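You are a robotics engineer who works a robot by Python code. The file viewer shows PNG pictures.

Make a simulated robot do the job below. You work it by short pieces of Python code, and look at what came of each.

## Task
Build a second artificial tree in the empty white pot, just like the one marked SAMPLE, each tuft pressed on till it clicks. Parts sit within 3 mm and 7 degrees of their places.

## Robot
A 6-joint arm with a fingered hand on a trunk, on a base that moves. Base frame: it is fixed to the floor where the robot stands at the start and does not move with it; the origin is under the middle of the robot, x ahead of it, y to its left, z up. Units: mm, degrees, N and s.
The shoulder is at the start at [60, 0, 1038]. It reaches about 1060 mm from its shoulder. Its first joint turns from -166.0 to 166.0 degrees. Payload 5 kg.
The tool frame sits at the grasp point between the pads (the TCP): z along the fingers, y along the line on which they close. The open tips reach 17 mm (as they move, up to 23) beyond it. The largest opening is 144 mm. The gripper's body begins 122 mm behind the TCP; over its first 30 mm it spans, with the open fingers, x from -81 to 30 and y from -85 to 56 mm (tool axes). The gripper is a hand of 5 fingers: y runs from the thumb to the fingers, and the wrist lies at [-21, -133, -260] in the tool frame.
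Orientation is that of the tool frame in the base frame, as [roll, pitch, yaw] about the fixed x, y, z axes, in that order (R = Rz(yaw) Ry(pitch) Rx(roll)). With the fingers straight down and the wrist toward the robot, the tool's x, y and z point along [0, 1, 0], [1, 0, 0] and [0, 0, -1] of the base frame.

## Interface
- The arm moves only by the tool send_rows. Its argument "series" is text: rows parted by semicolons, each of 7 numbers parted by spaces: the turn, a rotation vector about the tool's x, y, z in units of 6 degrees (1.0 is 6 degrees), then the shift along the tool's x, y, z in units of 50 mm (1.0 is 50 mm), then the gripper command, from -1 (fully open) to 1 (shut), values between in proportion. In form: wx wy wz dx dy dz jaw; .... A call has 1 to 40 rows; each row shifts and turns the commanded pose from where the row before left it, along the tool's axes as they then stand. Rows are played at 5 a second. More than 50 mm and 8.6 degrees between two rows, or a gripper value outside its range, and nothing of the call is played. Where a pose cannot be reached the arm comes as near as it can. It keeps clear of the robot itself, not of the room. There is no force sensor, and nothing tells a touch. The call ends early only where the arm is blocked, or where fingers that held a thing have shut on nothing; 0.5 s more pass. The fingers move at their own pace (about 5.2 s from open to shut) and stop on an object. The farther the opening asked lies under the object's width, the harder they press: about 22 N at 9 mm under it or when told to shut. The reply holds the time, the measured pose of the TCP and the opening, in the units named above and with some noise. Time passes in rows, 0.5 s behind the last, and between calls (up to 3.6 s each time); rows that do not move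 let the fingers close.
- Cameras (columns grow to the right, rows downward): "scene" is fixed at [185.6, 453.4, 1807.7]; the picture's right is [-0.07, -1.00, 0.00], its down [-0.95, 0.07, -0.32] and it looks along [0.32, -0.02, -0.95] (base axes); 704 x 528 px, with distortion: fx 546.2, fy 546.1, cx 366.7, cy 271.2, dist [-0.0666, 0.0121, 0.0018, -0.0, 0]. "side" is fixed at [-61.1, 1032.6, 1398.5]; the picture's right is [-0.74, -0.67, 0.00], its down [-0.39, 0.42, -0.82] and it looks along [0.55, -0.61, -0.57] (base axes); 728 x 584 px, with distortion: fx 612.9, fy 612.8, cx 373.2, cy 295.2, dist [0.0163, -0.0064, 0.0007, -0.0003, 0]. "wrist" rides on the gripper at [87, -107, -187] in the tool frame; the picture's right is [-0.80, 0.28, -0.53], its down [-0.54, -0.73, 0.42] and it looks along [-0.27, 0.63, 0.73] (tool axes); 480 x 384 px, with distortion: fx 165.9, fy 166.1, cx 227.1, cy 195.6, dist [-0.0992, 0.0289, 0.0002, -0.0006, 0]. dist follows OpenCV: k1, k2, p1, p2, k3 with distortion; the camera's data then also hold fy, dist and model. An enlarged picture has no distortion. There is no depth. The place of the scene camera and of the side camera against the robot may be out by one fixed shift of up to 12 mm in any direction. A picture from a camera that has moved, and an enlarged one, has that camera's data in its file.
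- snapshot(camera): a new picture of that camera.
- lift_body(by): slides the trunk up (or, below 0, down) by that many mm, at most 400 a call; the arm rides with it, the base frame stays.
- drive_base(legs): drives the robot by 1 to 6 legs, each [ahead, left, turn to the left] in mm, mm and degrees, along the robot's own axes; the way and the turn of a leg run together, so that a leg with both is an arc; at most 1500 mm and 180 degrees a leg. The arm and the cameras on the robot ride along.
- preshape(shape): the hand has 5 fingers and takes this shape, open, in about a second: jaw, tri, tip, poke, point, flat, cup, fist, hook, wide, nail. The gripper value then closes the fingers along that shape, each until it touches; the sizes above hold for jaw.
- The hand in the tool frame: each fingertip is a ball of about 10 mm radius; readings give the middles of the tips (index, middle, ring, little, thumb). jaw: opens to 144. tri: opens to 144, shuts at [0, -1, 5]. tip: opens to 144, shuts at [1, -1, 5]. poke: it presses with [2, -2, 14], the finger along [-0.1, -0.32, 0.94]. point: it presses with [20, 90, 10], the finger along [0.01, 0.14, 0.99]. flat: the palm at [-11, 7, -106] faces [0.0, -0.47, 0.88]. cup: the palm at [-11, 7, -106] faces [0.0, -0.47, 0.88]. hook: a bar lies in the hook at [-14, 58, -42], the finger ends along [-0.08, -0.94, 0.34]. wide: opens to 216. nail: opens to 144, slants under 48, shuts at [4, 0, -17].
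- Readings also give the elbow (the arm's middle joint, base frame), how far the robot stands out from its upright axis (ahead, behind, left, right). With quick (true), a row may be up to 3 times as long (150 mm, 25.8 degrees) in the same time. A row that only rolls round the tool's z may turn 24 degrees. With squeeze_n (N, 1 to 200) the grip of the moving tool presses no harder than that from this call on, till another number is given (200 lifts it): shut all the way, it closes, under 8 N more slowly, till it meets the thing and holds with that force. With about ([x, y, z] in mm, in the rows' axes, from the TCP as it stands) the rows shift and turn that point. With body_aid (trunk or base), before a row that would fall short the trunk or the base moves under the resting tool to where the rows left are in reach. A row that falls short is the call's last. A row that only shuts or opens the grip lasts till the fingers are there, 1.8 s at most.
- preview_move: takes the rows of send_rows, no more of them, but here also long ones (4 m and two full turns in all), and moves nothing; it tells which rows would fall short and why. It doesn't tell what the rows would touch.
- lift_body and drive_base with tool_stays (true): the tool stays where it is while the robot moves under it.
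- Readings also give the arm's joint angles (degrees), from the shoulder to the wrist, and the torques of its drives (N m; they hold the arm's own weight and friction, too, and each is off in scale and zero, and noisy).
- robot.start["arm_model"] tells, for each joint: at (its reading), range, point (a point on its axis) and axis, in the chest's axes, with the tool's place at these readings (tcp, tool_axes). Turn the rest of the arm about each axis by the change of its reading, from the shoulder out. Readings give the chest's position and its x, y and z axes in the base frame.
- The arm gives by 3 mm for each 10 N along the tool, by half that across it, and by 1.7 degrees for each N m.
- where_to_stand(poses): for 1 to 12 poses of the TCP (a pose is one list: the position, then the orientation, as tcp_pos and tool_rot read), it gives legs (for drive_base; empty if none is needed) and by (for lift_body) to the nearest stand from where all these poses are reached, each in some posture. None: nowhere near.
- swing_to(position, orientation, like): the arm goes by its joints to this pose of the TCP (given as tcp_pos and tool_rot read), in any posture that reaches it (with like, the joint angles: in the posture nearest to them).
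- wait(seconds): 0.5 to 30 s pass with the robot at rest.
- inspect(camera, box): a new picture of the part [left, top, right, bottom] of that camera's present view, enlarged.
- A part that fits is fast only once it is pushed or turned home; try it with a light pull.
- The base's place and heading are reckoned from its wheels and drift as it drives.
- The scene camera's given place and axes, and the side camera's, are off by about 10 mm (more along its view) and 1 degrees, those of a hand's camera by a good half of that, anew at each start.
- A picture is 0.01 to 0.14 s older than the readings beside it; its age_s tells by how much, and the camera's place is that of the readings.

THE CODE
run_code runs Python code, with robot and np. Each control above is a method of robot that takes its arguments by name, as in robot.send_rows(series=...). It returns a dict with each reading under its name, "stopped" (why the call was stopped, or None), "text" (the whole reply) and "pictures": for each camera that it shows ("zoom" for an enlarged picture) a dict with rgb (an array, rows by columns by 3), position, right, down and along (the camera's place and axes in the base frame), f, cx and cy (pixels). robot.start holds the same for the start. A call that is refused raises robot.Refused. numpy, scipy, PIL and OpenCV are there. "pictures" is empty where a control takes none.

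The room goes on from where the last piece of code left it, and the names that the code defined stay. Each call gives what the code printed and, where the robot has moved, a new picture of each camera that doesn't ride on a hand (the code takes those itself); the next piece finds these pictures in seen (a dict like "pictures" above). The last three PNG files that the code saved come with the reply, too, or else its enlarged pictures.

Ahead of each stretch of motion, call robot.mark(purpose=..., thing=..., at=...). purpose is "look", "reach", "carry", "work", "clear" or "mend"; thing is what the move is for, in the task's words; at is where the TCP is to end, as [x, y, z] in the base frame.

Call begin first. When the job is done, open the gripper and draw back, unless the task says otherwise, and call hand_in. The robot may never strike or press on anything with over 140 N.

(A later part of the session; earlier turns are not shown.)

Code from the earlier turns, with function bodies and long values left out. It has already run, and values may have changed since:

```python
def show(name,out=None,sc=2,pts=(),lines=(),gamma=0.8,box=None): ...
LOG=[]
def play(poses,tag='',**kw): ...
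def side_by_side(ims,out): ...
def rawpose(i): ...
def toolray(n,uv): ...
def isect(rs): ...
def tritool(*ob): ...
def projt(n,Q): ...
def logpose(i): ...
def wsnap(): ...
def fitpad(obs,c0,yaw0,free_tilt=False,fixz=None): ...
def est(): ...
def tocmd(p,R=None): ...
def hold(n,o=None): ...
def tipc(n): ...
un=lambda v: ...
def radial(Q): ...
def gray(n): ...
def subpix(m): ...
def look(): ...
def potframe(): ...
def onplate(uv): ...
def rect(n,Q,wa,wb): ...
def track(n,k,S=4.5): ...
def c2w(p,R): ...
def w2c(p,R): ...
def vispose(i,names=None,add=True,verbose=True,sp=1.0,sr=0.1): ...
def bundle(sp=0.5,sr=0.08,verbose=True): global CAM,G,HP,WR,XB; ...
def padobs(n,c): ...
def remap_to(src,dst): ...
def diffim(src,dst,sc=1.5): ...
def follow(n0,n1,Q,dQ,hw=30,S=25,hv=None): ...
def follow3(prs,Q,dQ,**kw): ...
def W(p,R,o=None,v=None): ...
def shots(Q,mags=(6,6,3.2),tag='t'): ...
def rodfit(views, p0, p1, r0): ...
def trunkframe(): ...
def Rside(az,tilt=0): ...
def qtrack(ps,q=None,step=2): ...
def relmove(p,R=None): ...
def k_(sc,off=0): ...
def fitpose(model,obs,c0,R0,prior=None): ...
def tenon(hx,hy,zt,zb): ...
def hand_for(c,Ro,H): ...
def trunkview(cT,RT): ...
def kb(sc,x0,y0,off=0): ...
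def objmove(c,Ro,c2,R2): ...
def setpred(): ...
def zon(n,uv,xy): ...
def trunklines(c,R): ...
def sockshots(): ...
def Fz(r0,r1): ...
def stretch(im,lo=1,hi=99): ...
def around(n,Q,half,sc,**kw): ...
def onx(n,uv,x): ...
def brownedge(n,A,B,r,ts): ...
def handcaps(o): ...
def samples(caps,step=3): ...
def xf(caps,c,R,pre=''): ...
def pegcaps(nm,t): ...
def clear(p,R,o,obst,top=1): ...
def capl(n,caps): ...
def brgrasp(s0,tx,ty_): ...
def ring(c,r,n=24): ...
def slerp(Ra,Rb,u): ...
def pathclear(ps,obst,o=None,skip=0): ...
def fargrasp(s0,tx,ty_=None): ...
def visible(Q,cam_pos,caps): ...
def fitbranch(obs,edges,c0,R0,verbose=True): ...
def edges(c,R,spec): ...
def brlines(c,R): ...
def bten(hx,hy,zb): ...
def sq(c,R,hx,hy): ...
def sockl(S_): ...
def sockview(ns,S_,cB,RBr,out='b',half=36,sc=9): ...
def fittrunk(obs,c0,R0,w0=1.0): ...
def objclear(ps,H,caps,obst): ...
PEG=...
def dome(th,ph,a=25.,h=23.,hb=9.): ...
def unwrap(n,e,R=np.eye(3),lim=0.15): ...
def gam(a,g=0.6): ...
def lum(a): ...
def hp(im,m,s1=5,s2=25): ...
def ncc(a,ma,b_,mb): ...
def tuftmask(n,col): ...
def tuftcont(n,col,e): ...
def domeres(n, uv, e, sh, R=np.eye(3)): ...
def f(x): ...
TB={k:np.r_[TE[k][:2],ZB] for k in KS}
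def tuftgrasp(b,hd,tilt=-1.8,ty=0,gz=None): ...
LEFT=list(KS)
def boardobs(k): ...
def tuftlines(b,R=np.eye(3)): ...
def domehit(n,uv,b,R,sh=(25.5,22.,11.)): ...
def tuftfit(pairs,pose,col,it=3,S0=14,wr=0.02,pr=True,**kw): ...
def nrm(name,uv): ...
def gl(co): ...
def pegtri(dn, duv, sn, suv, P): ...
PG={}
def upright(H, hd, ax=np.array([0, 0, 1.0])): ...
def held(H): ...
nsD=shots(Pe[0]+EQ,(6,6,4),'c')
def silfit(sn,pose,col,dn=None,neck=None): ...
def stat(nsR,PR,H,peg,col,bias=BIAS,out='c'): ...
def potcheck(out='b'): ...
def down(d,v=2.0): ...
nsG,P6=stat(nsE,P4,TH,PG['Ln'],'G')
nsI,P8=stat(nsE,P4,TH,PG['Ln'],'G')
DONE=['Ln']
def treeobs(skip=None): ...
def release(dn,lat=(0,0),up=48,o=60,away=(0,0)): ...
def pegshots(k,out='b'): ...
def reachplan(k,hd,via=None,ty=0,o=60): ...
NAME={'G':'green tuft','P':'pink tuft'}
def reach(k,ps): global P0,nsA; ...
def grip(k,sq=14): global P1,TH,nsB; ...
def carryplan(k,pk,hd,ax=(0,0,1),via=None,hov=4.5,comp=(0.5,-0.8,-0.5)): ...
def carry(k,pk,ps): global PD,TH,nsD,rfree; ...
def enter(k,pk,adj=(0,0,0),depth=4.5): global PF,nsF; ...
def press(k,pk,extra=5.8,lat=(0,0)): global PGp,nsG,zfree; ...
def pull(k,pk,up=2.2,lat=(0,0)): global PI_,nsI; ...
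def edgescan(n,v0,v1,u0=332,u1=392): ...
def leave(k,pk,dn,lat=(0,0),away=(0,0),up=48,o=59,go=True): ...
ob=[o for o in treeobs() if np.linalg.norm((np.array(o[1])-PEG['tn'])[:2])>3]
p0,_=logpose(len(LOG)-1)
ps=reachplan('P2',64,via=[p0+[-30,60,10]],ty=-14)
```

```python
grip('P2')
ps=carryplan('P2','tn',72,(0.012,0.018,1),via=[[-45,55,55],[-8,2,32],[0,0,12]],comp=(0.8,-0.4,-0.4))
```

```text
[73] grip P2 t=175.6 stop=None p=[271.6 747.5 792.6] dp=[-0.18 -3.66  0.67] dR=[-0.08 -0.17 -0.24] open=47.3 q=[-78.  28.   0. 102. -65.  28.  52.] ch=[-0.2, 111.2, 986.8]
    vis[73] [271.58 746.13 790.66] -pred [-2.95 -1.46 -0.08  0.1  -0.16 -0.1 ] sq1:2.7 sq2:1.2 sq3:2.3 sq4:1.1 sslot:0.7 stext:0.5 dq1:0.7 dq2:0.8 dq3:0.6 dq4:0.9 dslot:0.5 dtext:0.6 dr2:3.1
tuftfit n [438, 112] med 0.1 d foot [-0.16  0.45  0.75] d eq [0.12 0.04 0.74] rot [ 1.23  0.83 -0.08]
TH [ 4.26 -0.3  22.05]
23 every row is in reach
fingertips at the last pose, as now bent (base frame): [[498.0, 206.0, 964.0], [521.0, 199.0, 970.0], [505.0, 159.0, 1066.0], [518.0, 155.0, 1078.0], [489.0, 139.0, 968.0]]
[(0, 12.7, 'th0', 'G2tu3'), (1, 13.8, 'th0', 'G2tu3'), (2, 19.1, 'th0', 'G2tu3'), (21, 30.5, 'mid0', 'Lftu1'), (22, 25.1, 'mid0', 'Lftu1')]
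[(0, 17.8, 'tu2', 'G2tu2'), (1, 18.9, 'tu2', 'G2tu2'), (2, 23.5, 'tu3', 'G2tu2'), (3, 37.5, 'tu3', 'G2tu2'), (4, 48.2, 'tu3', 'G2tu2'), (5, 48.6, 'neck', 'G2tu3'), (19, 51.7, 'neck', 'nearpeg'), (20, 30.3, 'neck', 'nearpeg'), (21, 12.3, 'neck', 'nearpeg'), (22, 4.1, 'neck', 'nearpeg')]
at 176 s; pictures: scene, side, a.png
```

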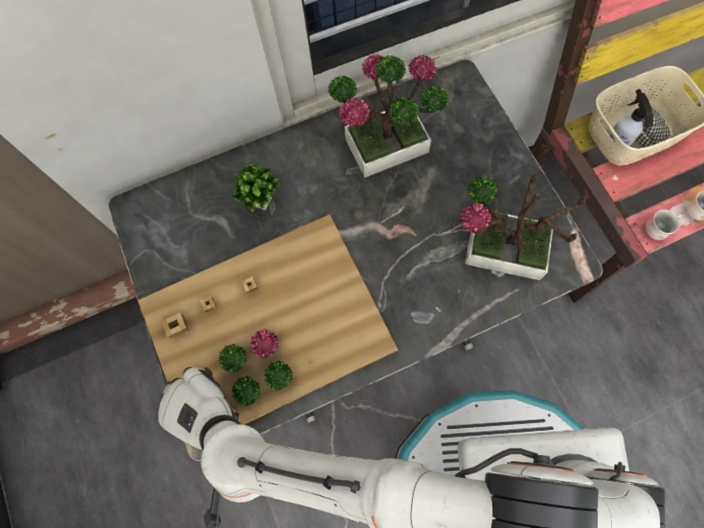

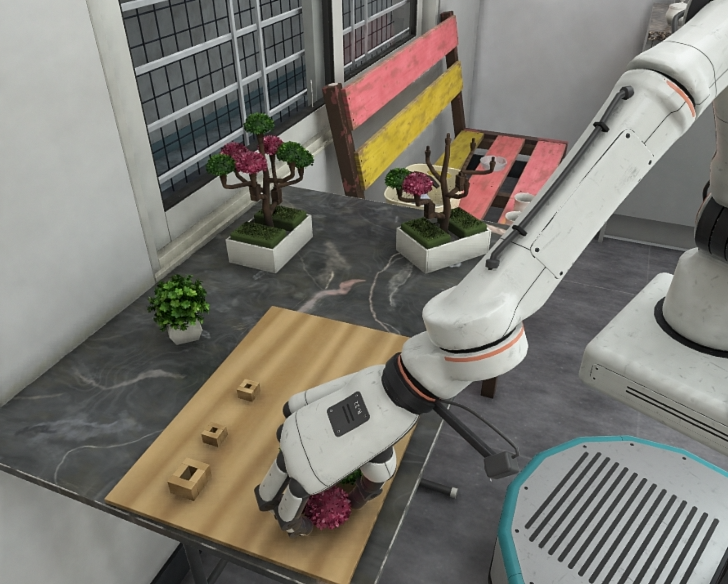

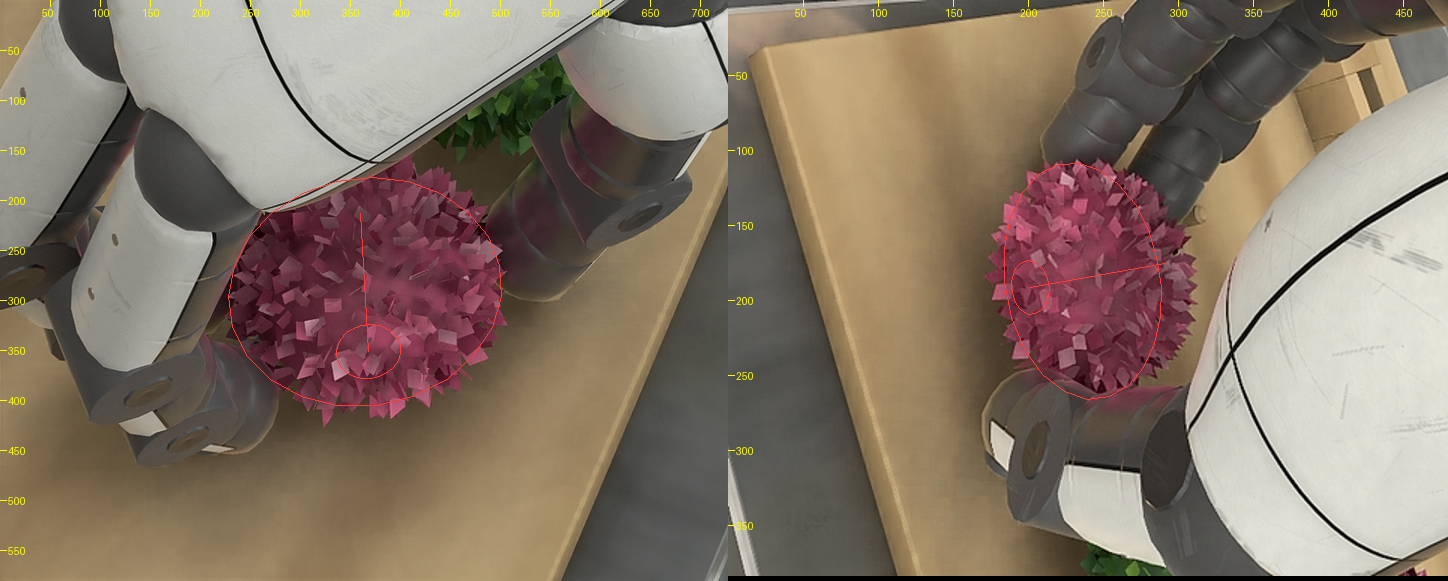

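```python
REFP=(['d_c67','s_c67'],(PD[0]+[0,0.3,0],PD[1]))
carry('P2','tn',ps)
Px=tuftfit([(REFP[0][0],REFP[1],nsD[0]),(REFP[0][1],REFP[1],nsD[1])],PD,'P'); print(Px[0]-PG['tn'])
```

```text
[74] P2 over peg t=180.7 stop=None p=[497.9 172.  971.4] dp=[-1.58 -3.28 -0.17] dR=[-0.09 -0.01 -0.12] open=45.4 q=[   8.  -13.    0.  124.   25.   65. -124.] ch=[1.5, 108.5, 987.1]
    vis[74] [501.1  170.54 971.03] -pred [-0.97 -1.39 -0.26  0.06 -0.07 -0.04] sq1:0.4 sq2:0.4 sq3:0.2 sq4:0.3 sslot:0.2 stext:0.2 dq1:1.3 dq2:0.3 dq3:0.4 dslot:0.3 dtext:0.4 dr2:1.0
tuftfit n [113] med 0.07 d foot [ 0.31 -0.26 -0.09] d eq [-0.08 -0.05 -0.1 ] rot [-0.63 -1.17  0.52]
foot-peg [ 0.23 -1.95  3.75] axis [-0.01  0.03  1.  ]
neck pred 359.75384900571635 360.1863472900478 peg pred [355.43 364.79]
d_c74 origin 310 320 sc 7
d_c74 origin 310 320 sc 7
tuftfit n [92, 30] med 0.47 d foot [-0.53  0.36 -0.73] d eq [-0.2   0.27 -0.73] rot [0.27 0.97 0.55]
[-0.3  -1.59  3.02]
at 181 s; pictures: scene, side, a.png, c.png
```

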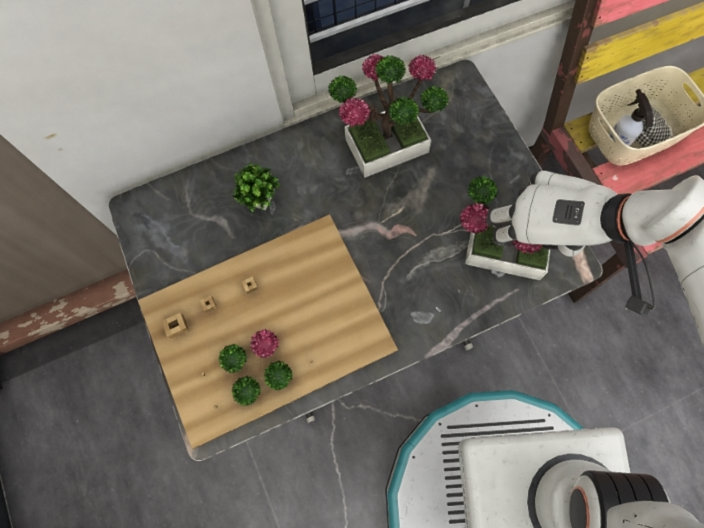

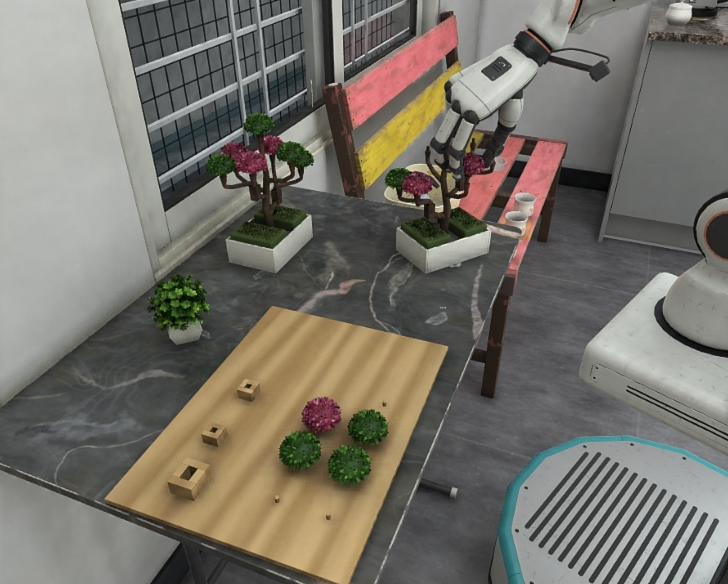

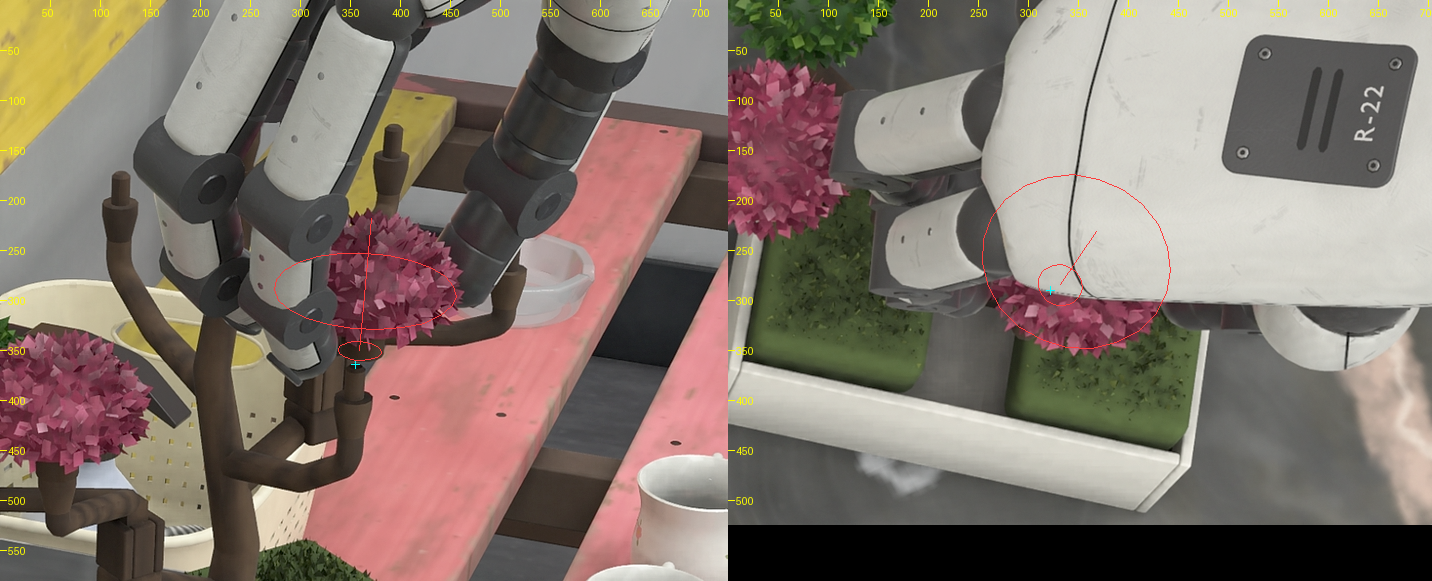

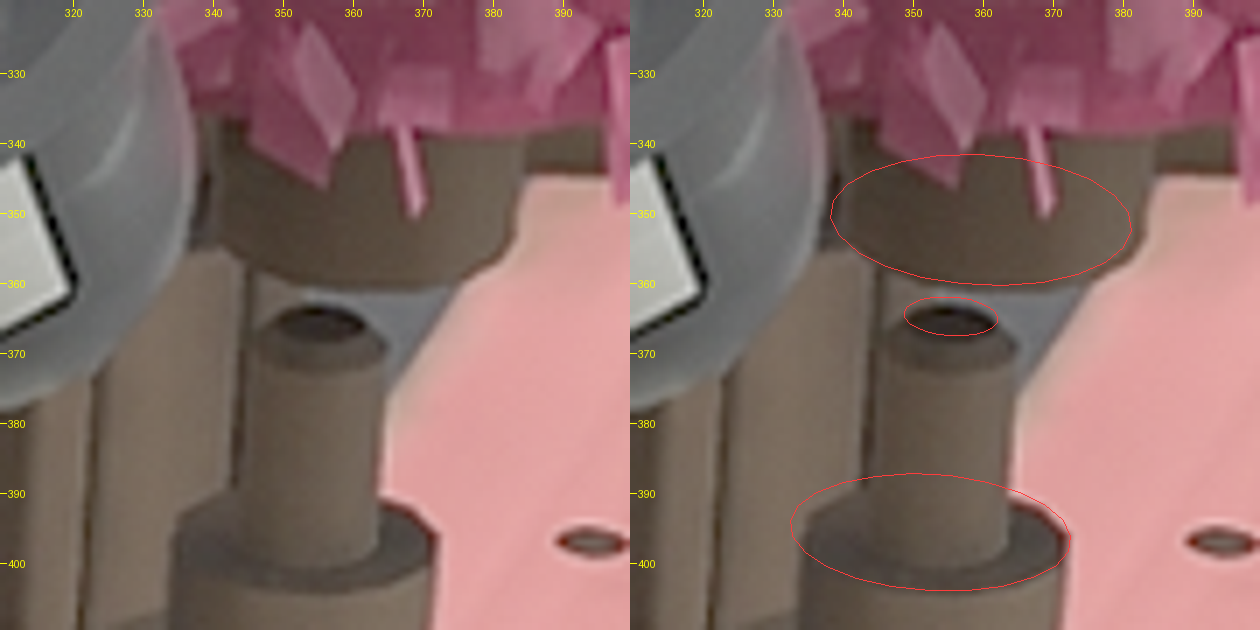

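```python
enter('P2','tn',(-0.6,0.2,-0.5))
```

```text
[75] P2 enter t=181.7 stop=None p=[498.2 174.  964.9] dp=[-1.69 -2.91  1.08] dR=[-0.18  0.02 -0.14] open=45.4 q=[   8.  -13.    0.  125.   26.   64. -124.] ch=[1.6, 108.5, 987.0]
    vis[75] [500.88 173.23 964.57] -pred [-1.6  -0.32  1.03  0.04 -0.1  -0.05] sq1:0.4 sq2:0.3 sq3:0.4 sq4:0.4 sslot:0.2 stext:0.3 dq1:1.2 dq2:0.2 dq3:0.5 dslot:0.3 dtext:0.3 dr2:1.8
F [ 0.39  0.31 -0.73]
hand says [ 0.02  0.73 -2.71]
tuftfit n [93, 23] med 0.06 d foot [ 0.23 -0.17  0.13] d eq [ 0.17 -0.12  0.12] rot [-0.16 -0.18  0.04]
tuft foot [ 0.25  0.56 -2.58] axis [-0.01  0.03  1.  ]
d_c75 origin 314 311 sc 6
at 182 s; pictures: scene, side, c.png
```

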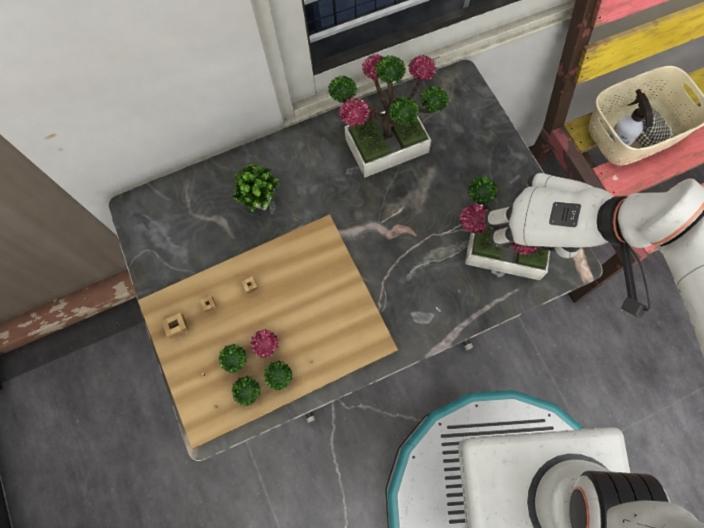

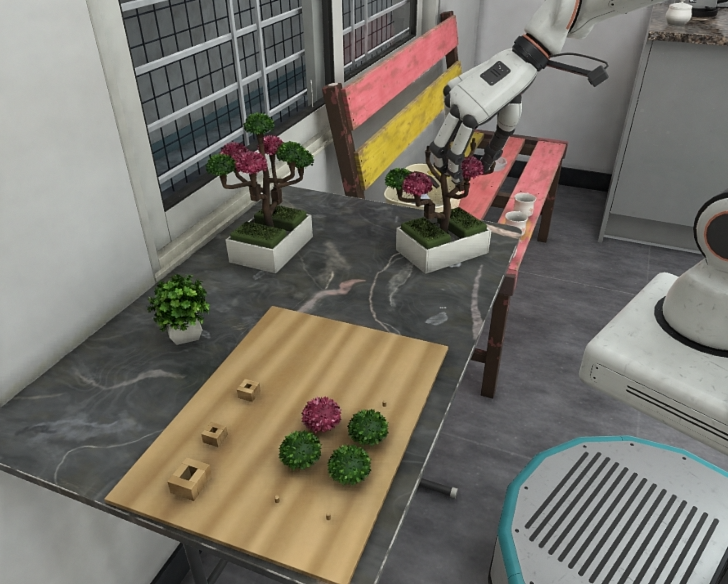

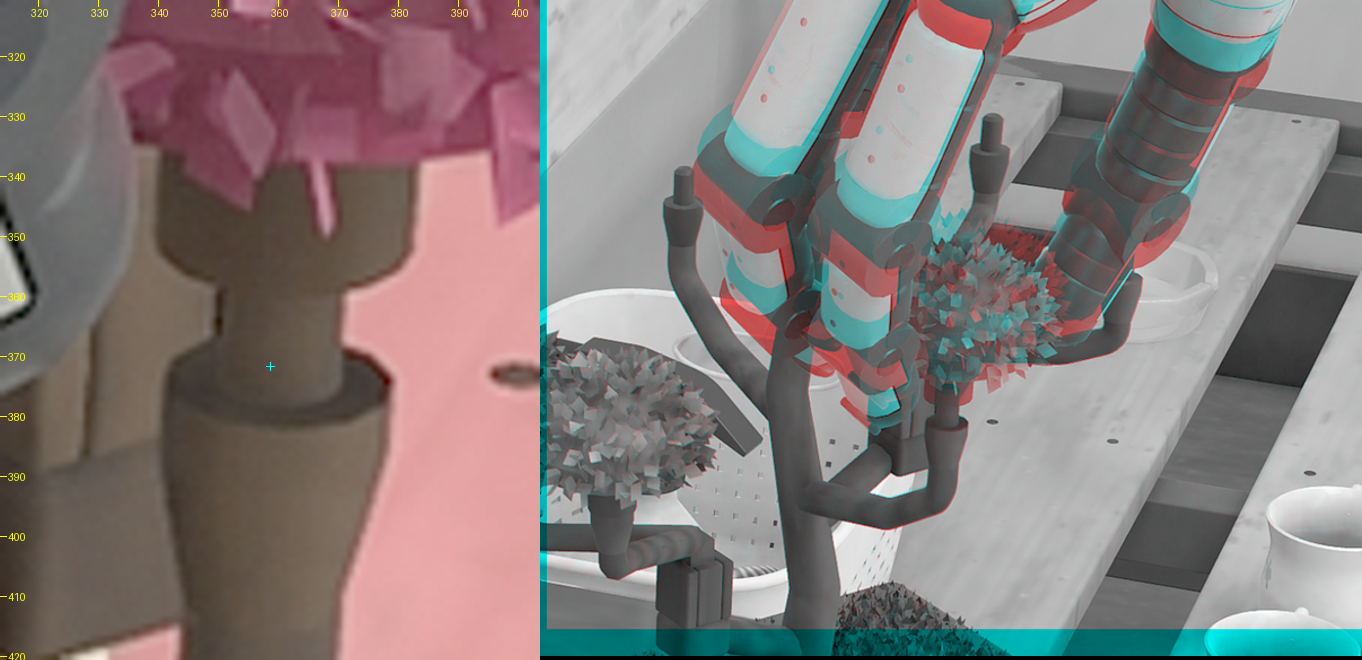

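```python
press('P2','tn',extra=4.0,lat=(-0.8,-0.2))
```

```text
[76] P2 press t=183.0 stop=None p=[496.8 173.7 956.5] dp=[-2.28 -3.02  4.1 ] dR=[-0.15 -0.2  -0.22] open=45.4 q=[   8.  -12.    0.  126.   27.   63. -125.] ch=[1.2, 108.5, 987.2]
    vis[76] [499.92 172.19 955.55] -pred [-1.77 -1.16  3.43  0.06 -0.1  -0.06] sq1:0.8 sq2:0.5 sq3:0.4 sq4:0.4 sslot:0.5 stext:0.5 dq1:1.8 dq2:0.3 dq3:1.0 dslot:0.3 dtext:0.3 dr2:2.4
F [-1.14  0.92  5.65]
hand says [ -0.95  -0.29 -11.73]
tuftfit n [93, 19] med 0.1 d foot [0.24 0.45 1.  ] d eq [0.38 0.12 1.  ] rot [0.98 0.44 0.33]
tuft foot [ -0.71   0.16 -10.74] axis [-0.    0.01  1.  ]
d_c76 origin 311 283 sc 6
at 183 s; pictures: scene, side, c.png, b.png
```

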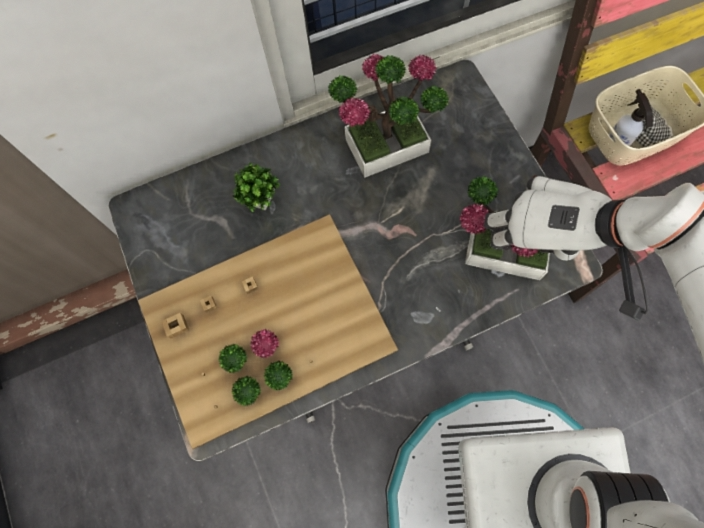

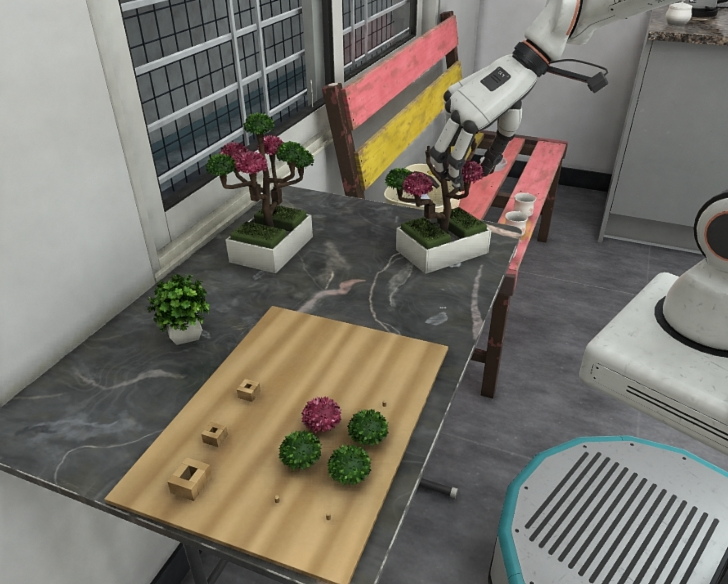

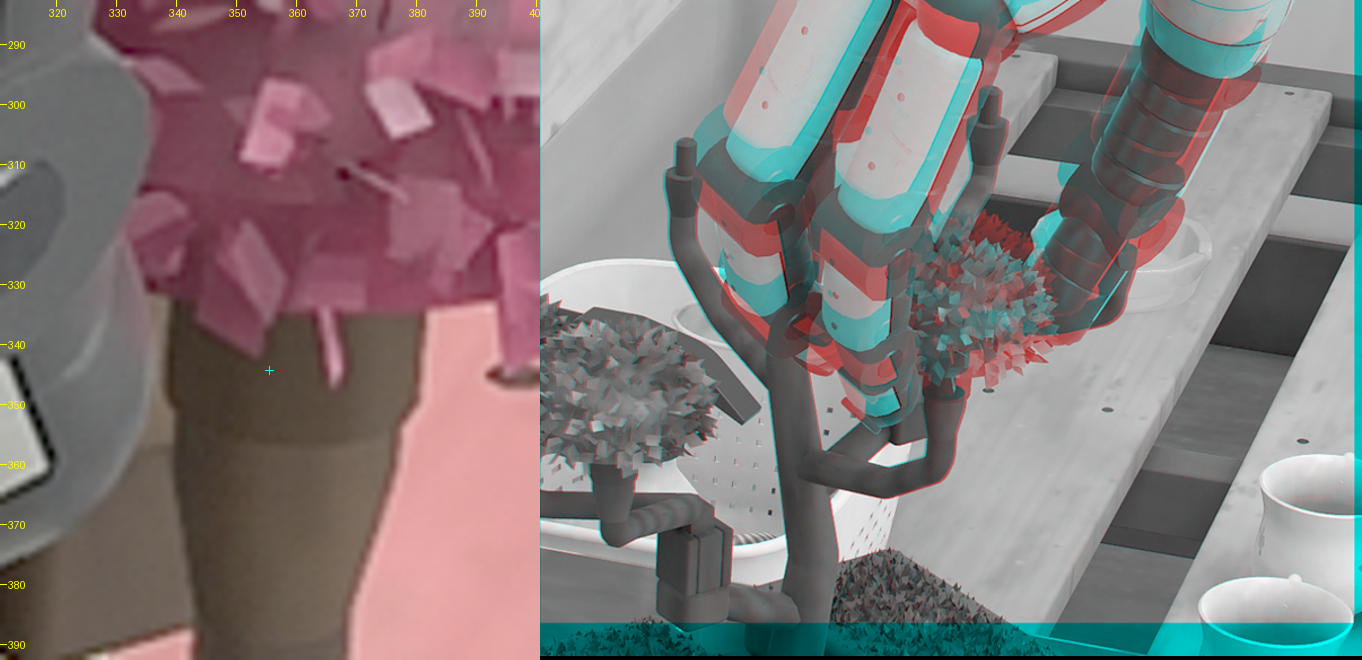

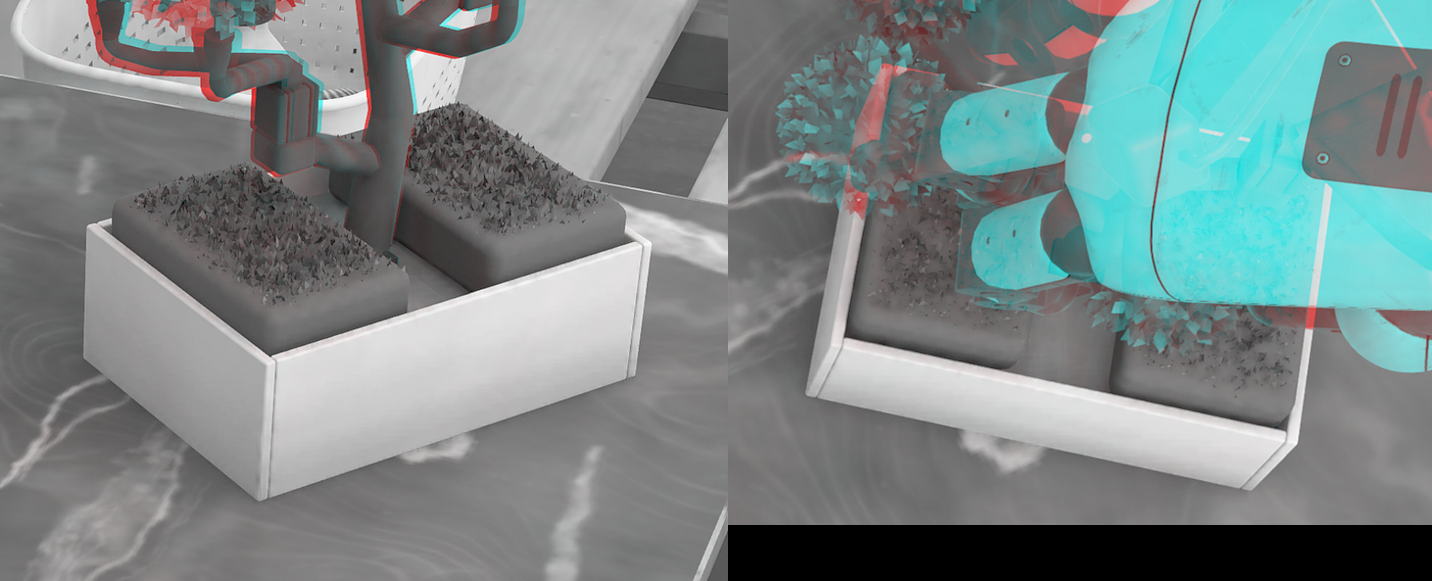

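```python
pull('P2','tn',up=1.8,lat=(0.6,0))
side_by_side([show(n,False,sc=8,gamma=0.45,box=(330,325,390,380)) for n in [nsG[0],nsI[0]]],'a')
```

```text
[77] P2 pull t=184.4 stop=None p=[498.4 173.5 958.2] dp=[-1.28 -3.22 -0.  ] dR=[-0.27  0.05 -0.07] open=45.4 q=[   8.  -12.    0.  126.   26.   63. -125.] ch=[1.7, 108.5, 987.0]
    vis[77] [500.49 172.09 957.13] -pred [-1.8  -1.26 -0.79  0.06 -0.1  -0.04] sq1:0.7 sq2:0.3 sq3:0.4 sq4:0.5 sslot:0.4 stext:0.4 dq1:1.7 dq2:0.2 dq3:0.8 dslot:0.2 dtext:0.2 dr2:2.1
F [ 0.98  0.16 -1.38]
hand says [ -0.38  -0.4  -10.14]
tuftfit n [90, 16] med 0.08 d foot [-0.04  0.36  0.43] d eq [0.15 0.05 0.44] rot [0.9  0.56 0.25]
tuft foot [-0.42 -0.04 -9.71] axis [-0.    0.01  1.  ]
d_c77 origin 314 289 sc 6
at 184 s; pictures: scene, side, c.png, b.png, a.png
```

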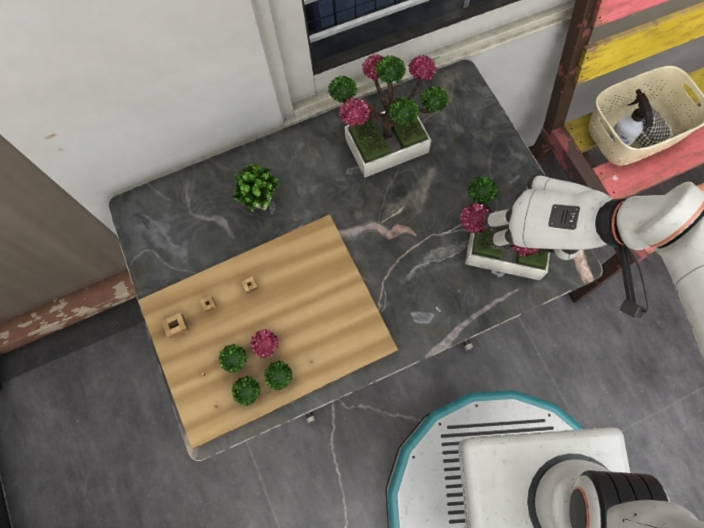

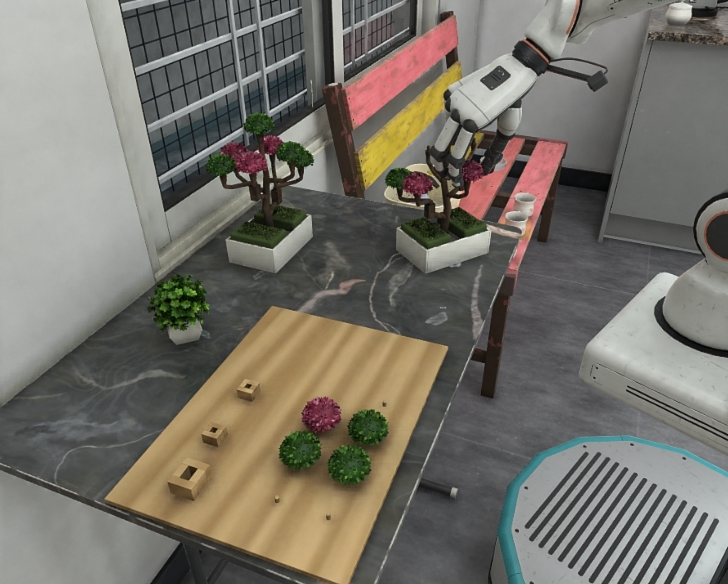

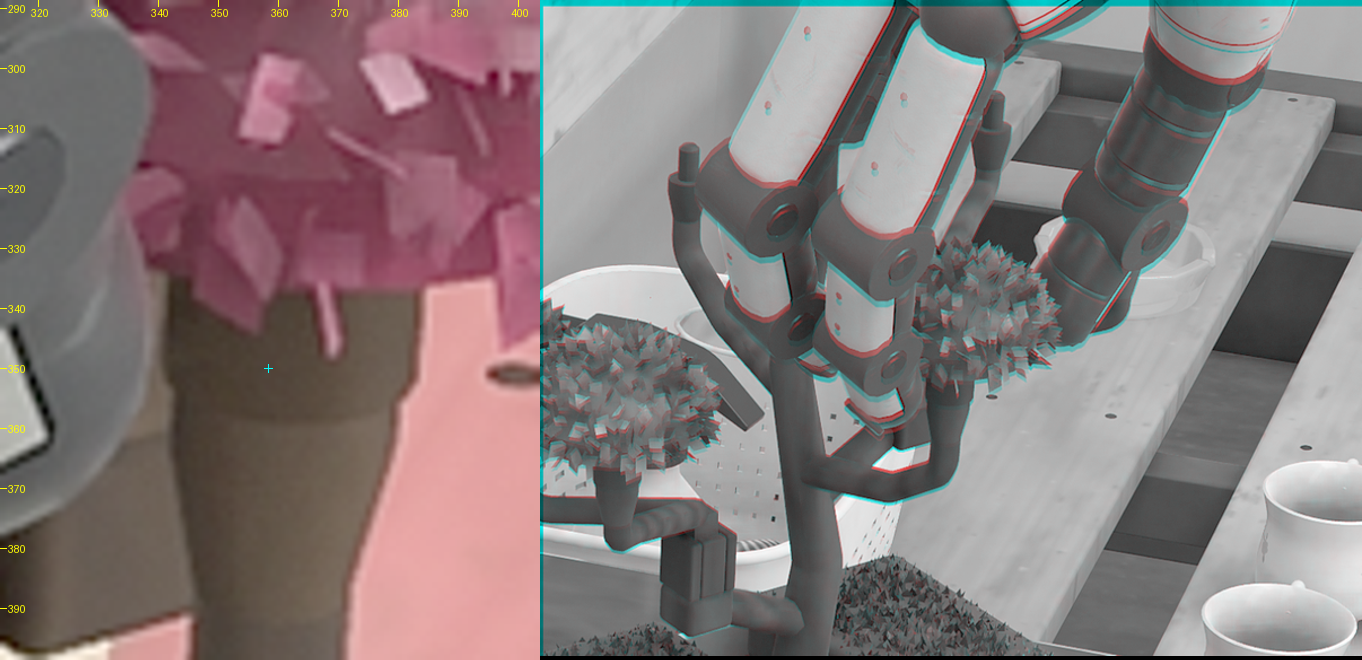

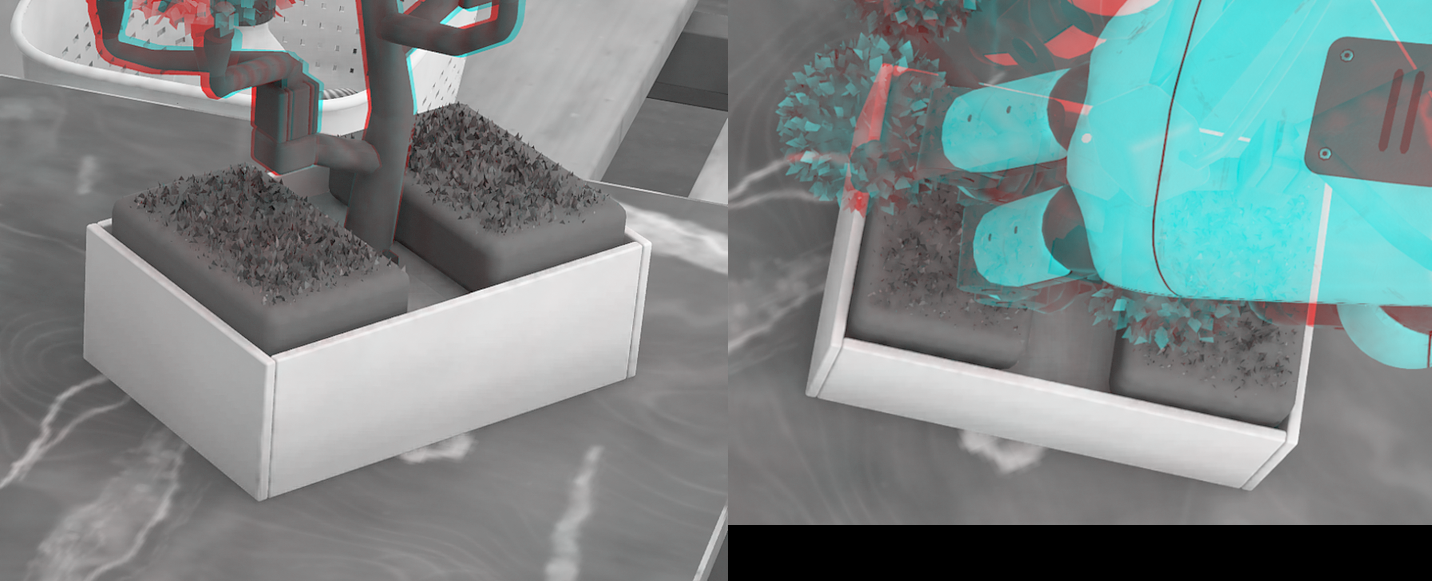

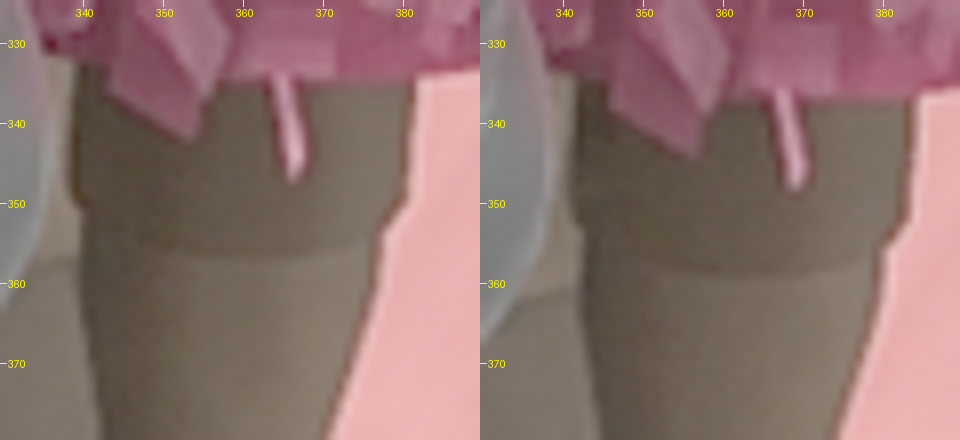

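```python
pull('P2','tn',up=4.2)
side_by_side([show(n,False,sc=8,gamma=0.45,box=(330,325,390,380)) for n in [nsG[0],nsI[0]]],'a')
```

```text
[78] P2 pull t=185.1 stop=None p=[498.  173.2 959.7] dp=[-1.68 -3.51 -0.9 ] dR=[-0.27  0.05 -0.07] open=45.4 q=[   8.  -12.    0.  125.   26.   64. -124.] ch=[1.7, 108.5, 987.1]
    vis[78] [500.67 172.27 959.82] -pred [-1.62 -1.07 -0.5   0.06 -0.1  -0.05] sq1:0.6 sq2:0.3 sq3:0.3 sq4:0.4 sslot:0.3 stext:0.3 dq1:1.4 dq2:0.0 dq3:0.6 dslot:0.1 dtext:0.2 dr2:1.8
F [ 1.    0.13 -1.17]
hand says [-0.2  -0.21 -7.46]
tuftfit n [89, 18] med 0.11 d foot [-0.28  0.61  0.43] d eq [0.02 0.25 0.44] rot [1.07 0.89 0.22]
tuft foot [-0.48  0.4  -7.03] axis [0.01 0.01 1.  ]
d_c78 origin 314 299 sc 6
at 185 s; pictures: scene, side, c.png, b.png, a.png
```

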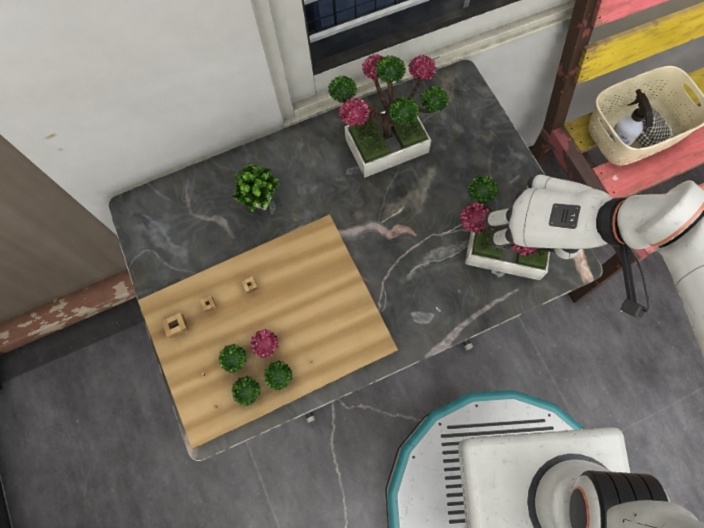

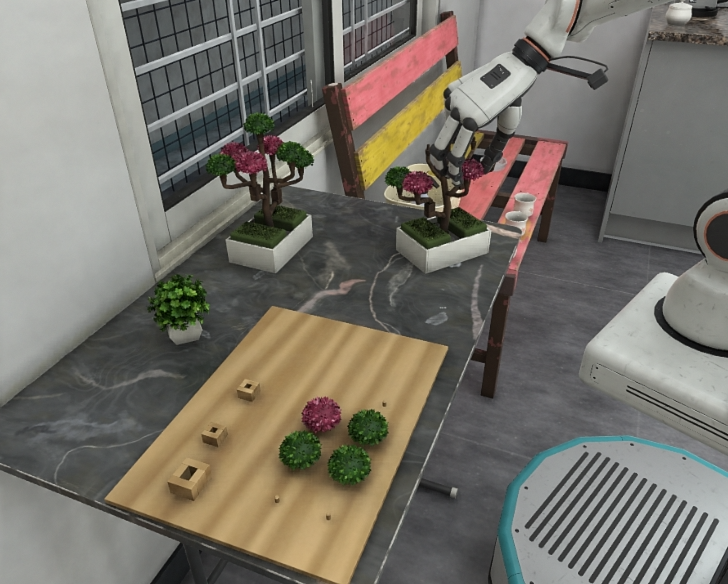

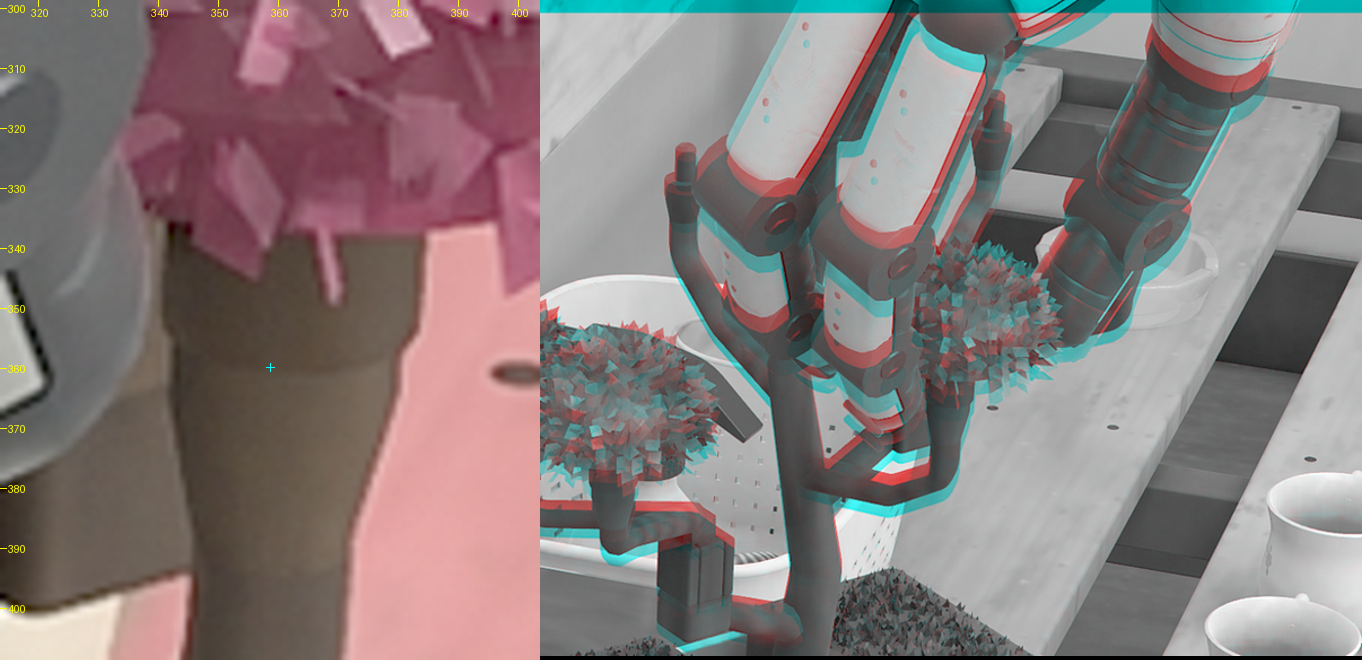

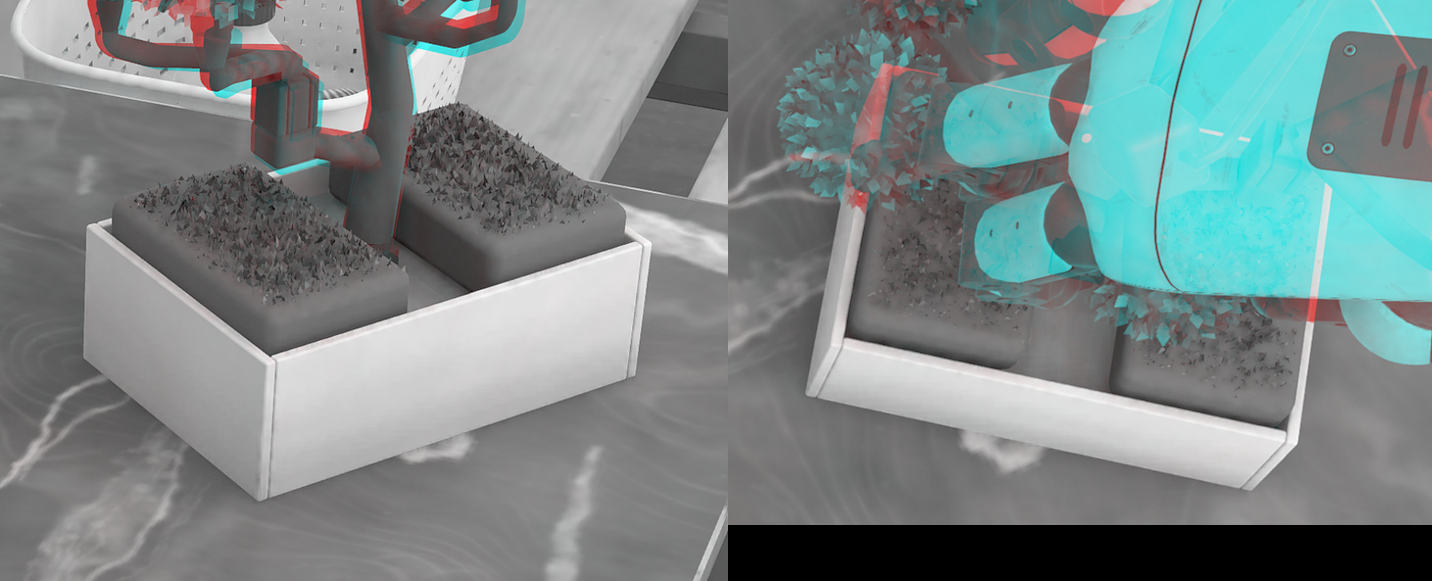

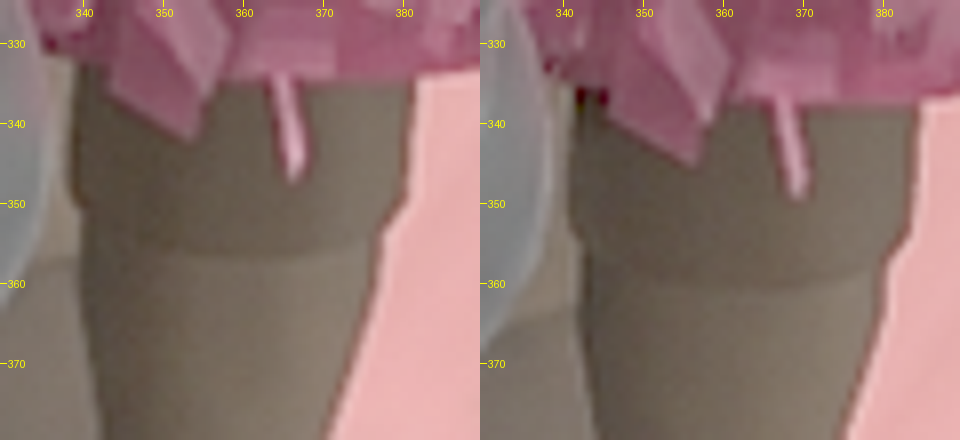

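```python
leave('P2','tn',4.8,away=(-10,6),up=50)
pegshots('Hn')
ob=[o for o in treeobs() if np.linalg.norm((np.array(o[1])-PEG['Hn'])[:2])>3]
for ty in [-10,-5,0]:
    print(ty,[(hd,clear(*tuftgrasp(PEG['Hn']-[0,0,14],hd,ty=ty),59,ob)[0]) for hd in range(15,90,5)])
print([(k,[(hd,clear(*tuftgrasp(TB[k],hd),60,boardobs(k))[0]) for hd in range(30,96,6)]) for k in ['G1','G2']])
```

```text
[(0, 11.3, 'mid0', 'Lftu1'), (1, 16.2, 'mid0', 'Lftu1'), (2, 25.9, 'mid0', 'Lftu1')]
[79] leave P2 t=187.8 stop=None p=[ 489.   180.4 1005. ] dp=[-0.68 -2.32 -0.8 ] dR=[-0.3  -0.04 -0.07] open=59.1 q=[   7.  -16.    0.  122.   21.   69. -120.] ch=[1.5, 108.5, 987.0]
    vis[79] [ 489.85  179.16 1005.48] -pred [-2.4  -0.25 -0.02  0.04 -0.13 -0.06] sq1:0.6 sq2:0.3 sq3:0.3 sq4:0.3 sslot:0.3 stext:0.3 dq1:1.5 dq2:0.1 dq3:0.7 dslot:0.2 dtext:0.2 dr2:1.7
d_Hn79 origin 322 248 sc 8
s_Hn79 origin 309 222 sc 8
-10 [(15, 13.9), (20, 15.3), (25, 15.0), (30, 14.6), (35, 15.3), (40, 12.5), (45, 8.9), (50, 6.9), (55, 6.9), (60, 8.7), (65, 10.0), (70, 9.0), (75, 8.7), (80, 9.3), (85, 10.7)]
-5 [(15, 13.5), (20, 14.4), (25, 15.1), (30, 16.0), (35, 16.3), (40, 15.8), (45, 11.3), (50, 8.0), (55, 6.5), (60, 6.9), (65, 9.1), (70, 10.5), (75, 10.0), (80, 10.3), (85, 11.4)]
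0 [(15, 13.0), (20, 13.5), (25, 14.2), (30, 15.1), (35, 16.1), (40, 17.3), (45, 14.1), (50, 9.7), (55, 6.7), (60, 5.6), (65, 6.7), (70, 9.4), (75, 11.2), (80, 11.3), (85, 12.1)]
[('G1', [(30, -11.2), (36, -9.2), (42, -6.0), (48, -2.1), (54, 2.1), (60, 6.6), (66, 11.1), (72, 7.5), (78, 3.1), (84, -1.3), (90, -5.4)]), ('G2', [(30, -11.9), (36, -12.0), (42, -12.0), (48, -10.1), (54, -7.0), (60, -3.2), (66, 0.8), (72, 4.9), (78, 3.0), (84, -1.3), (90, -5.5)])]
at 188 s; pictures: scene, side, b.png, a.png
```

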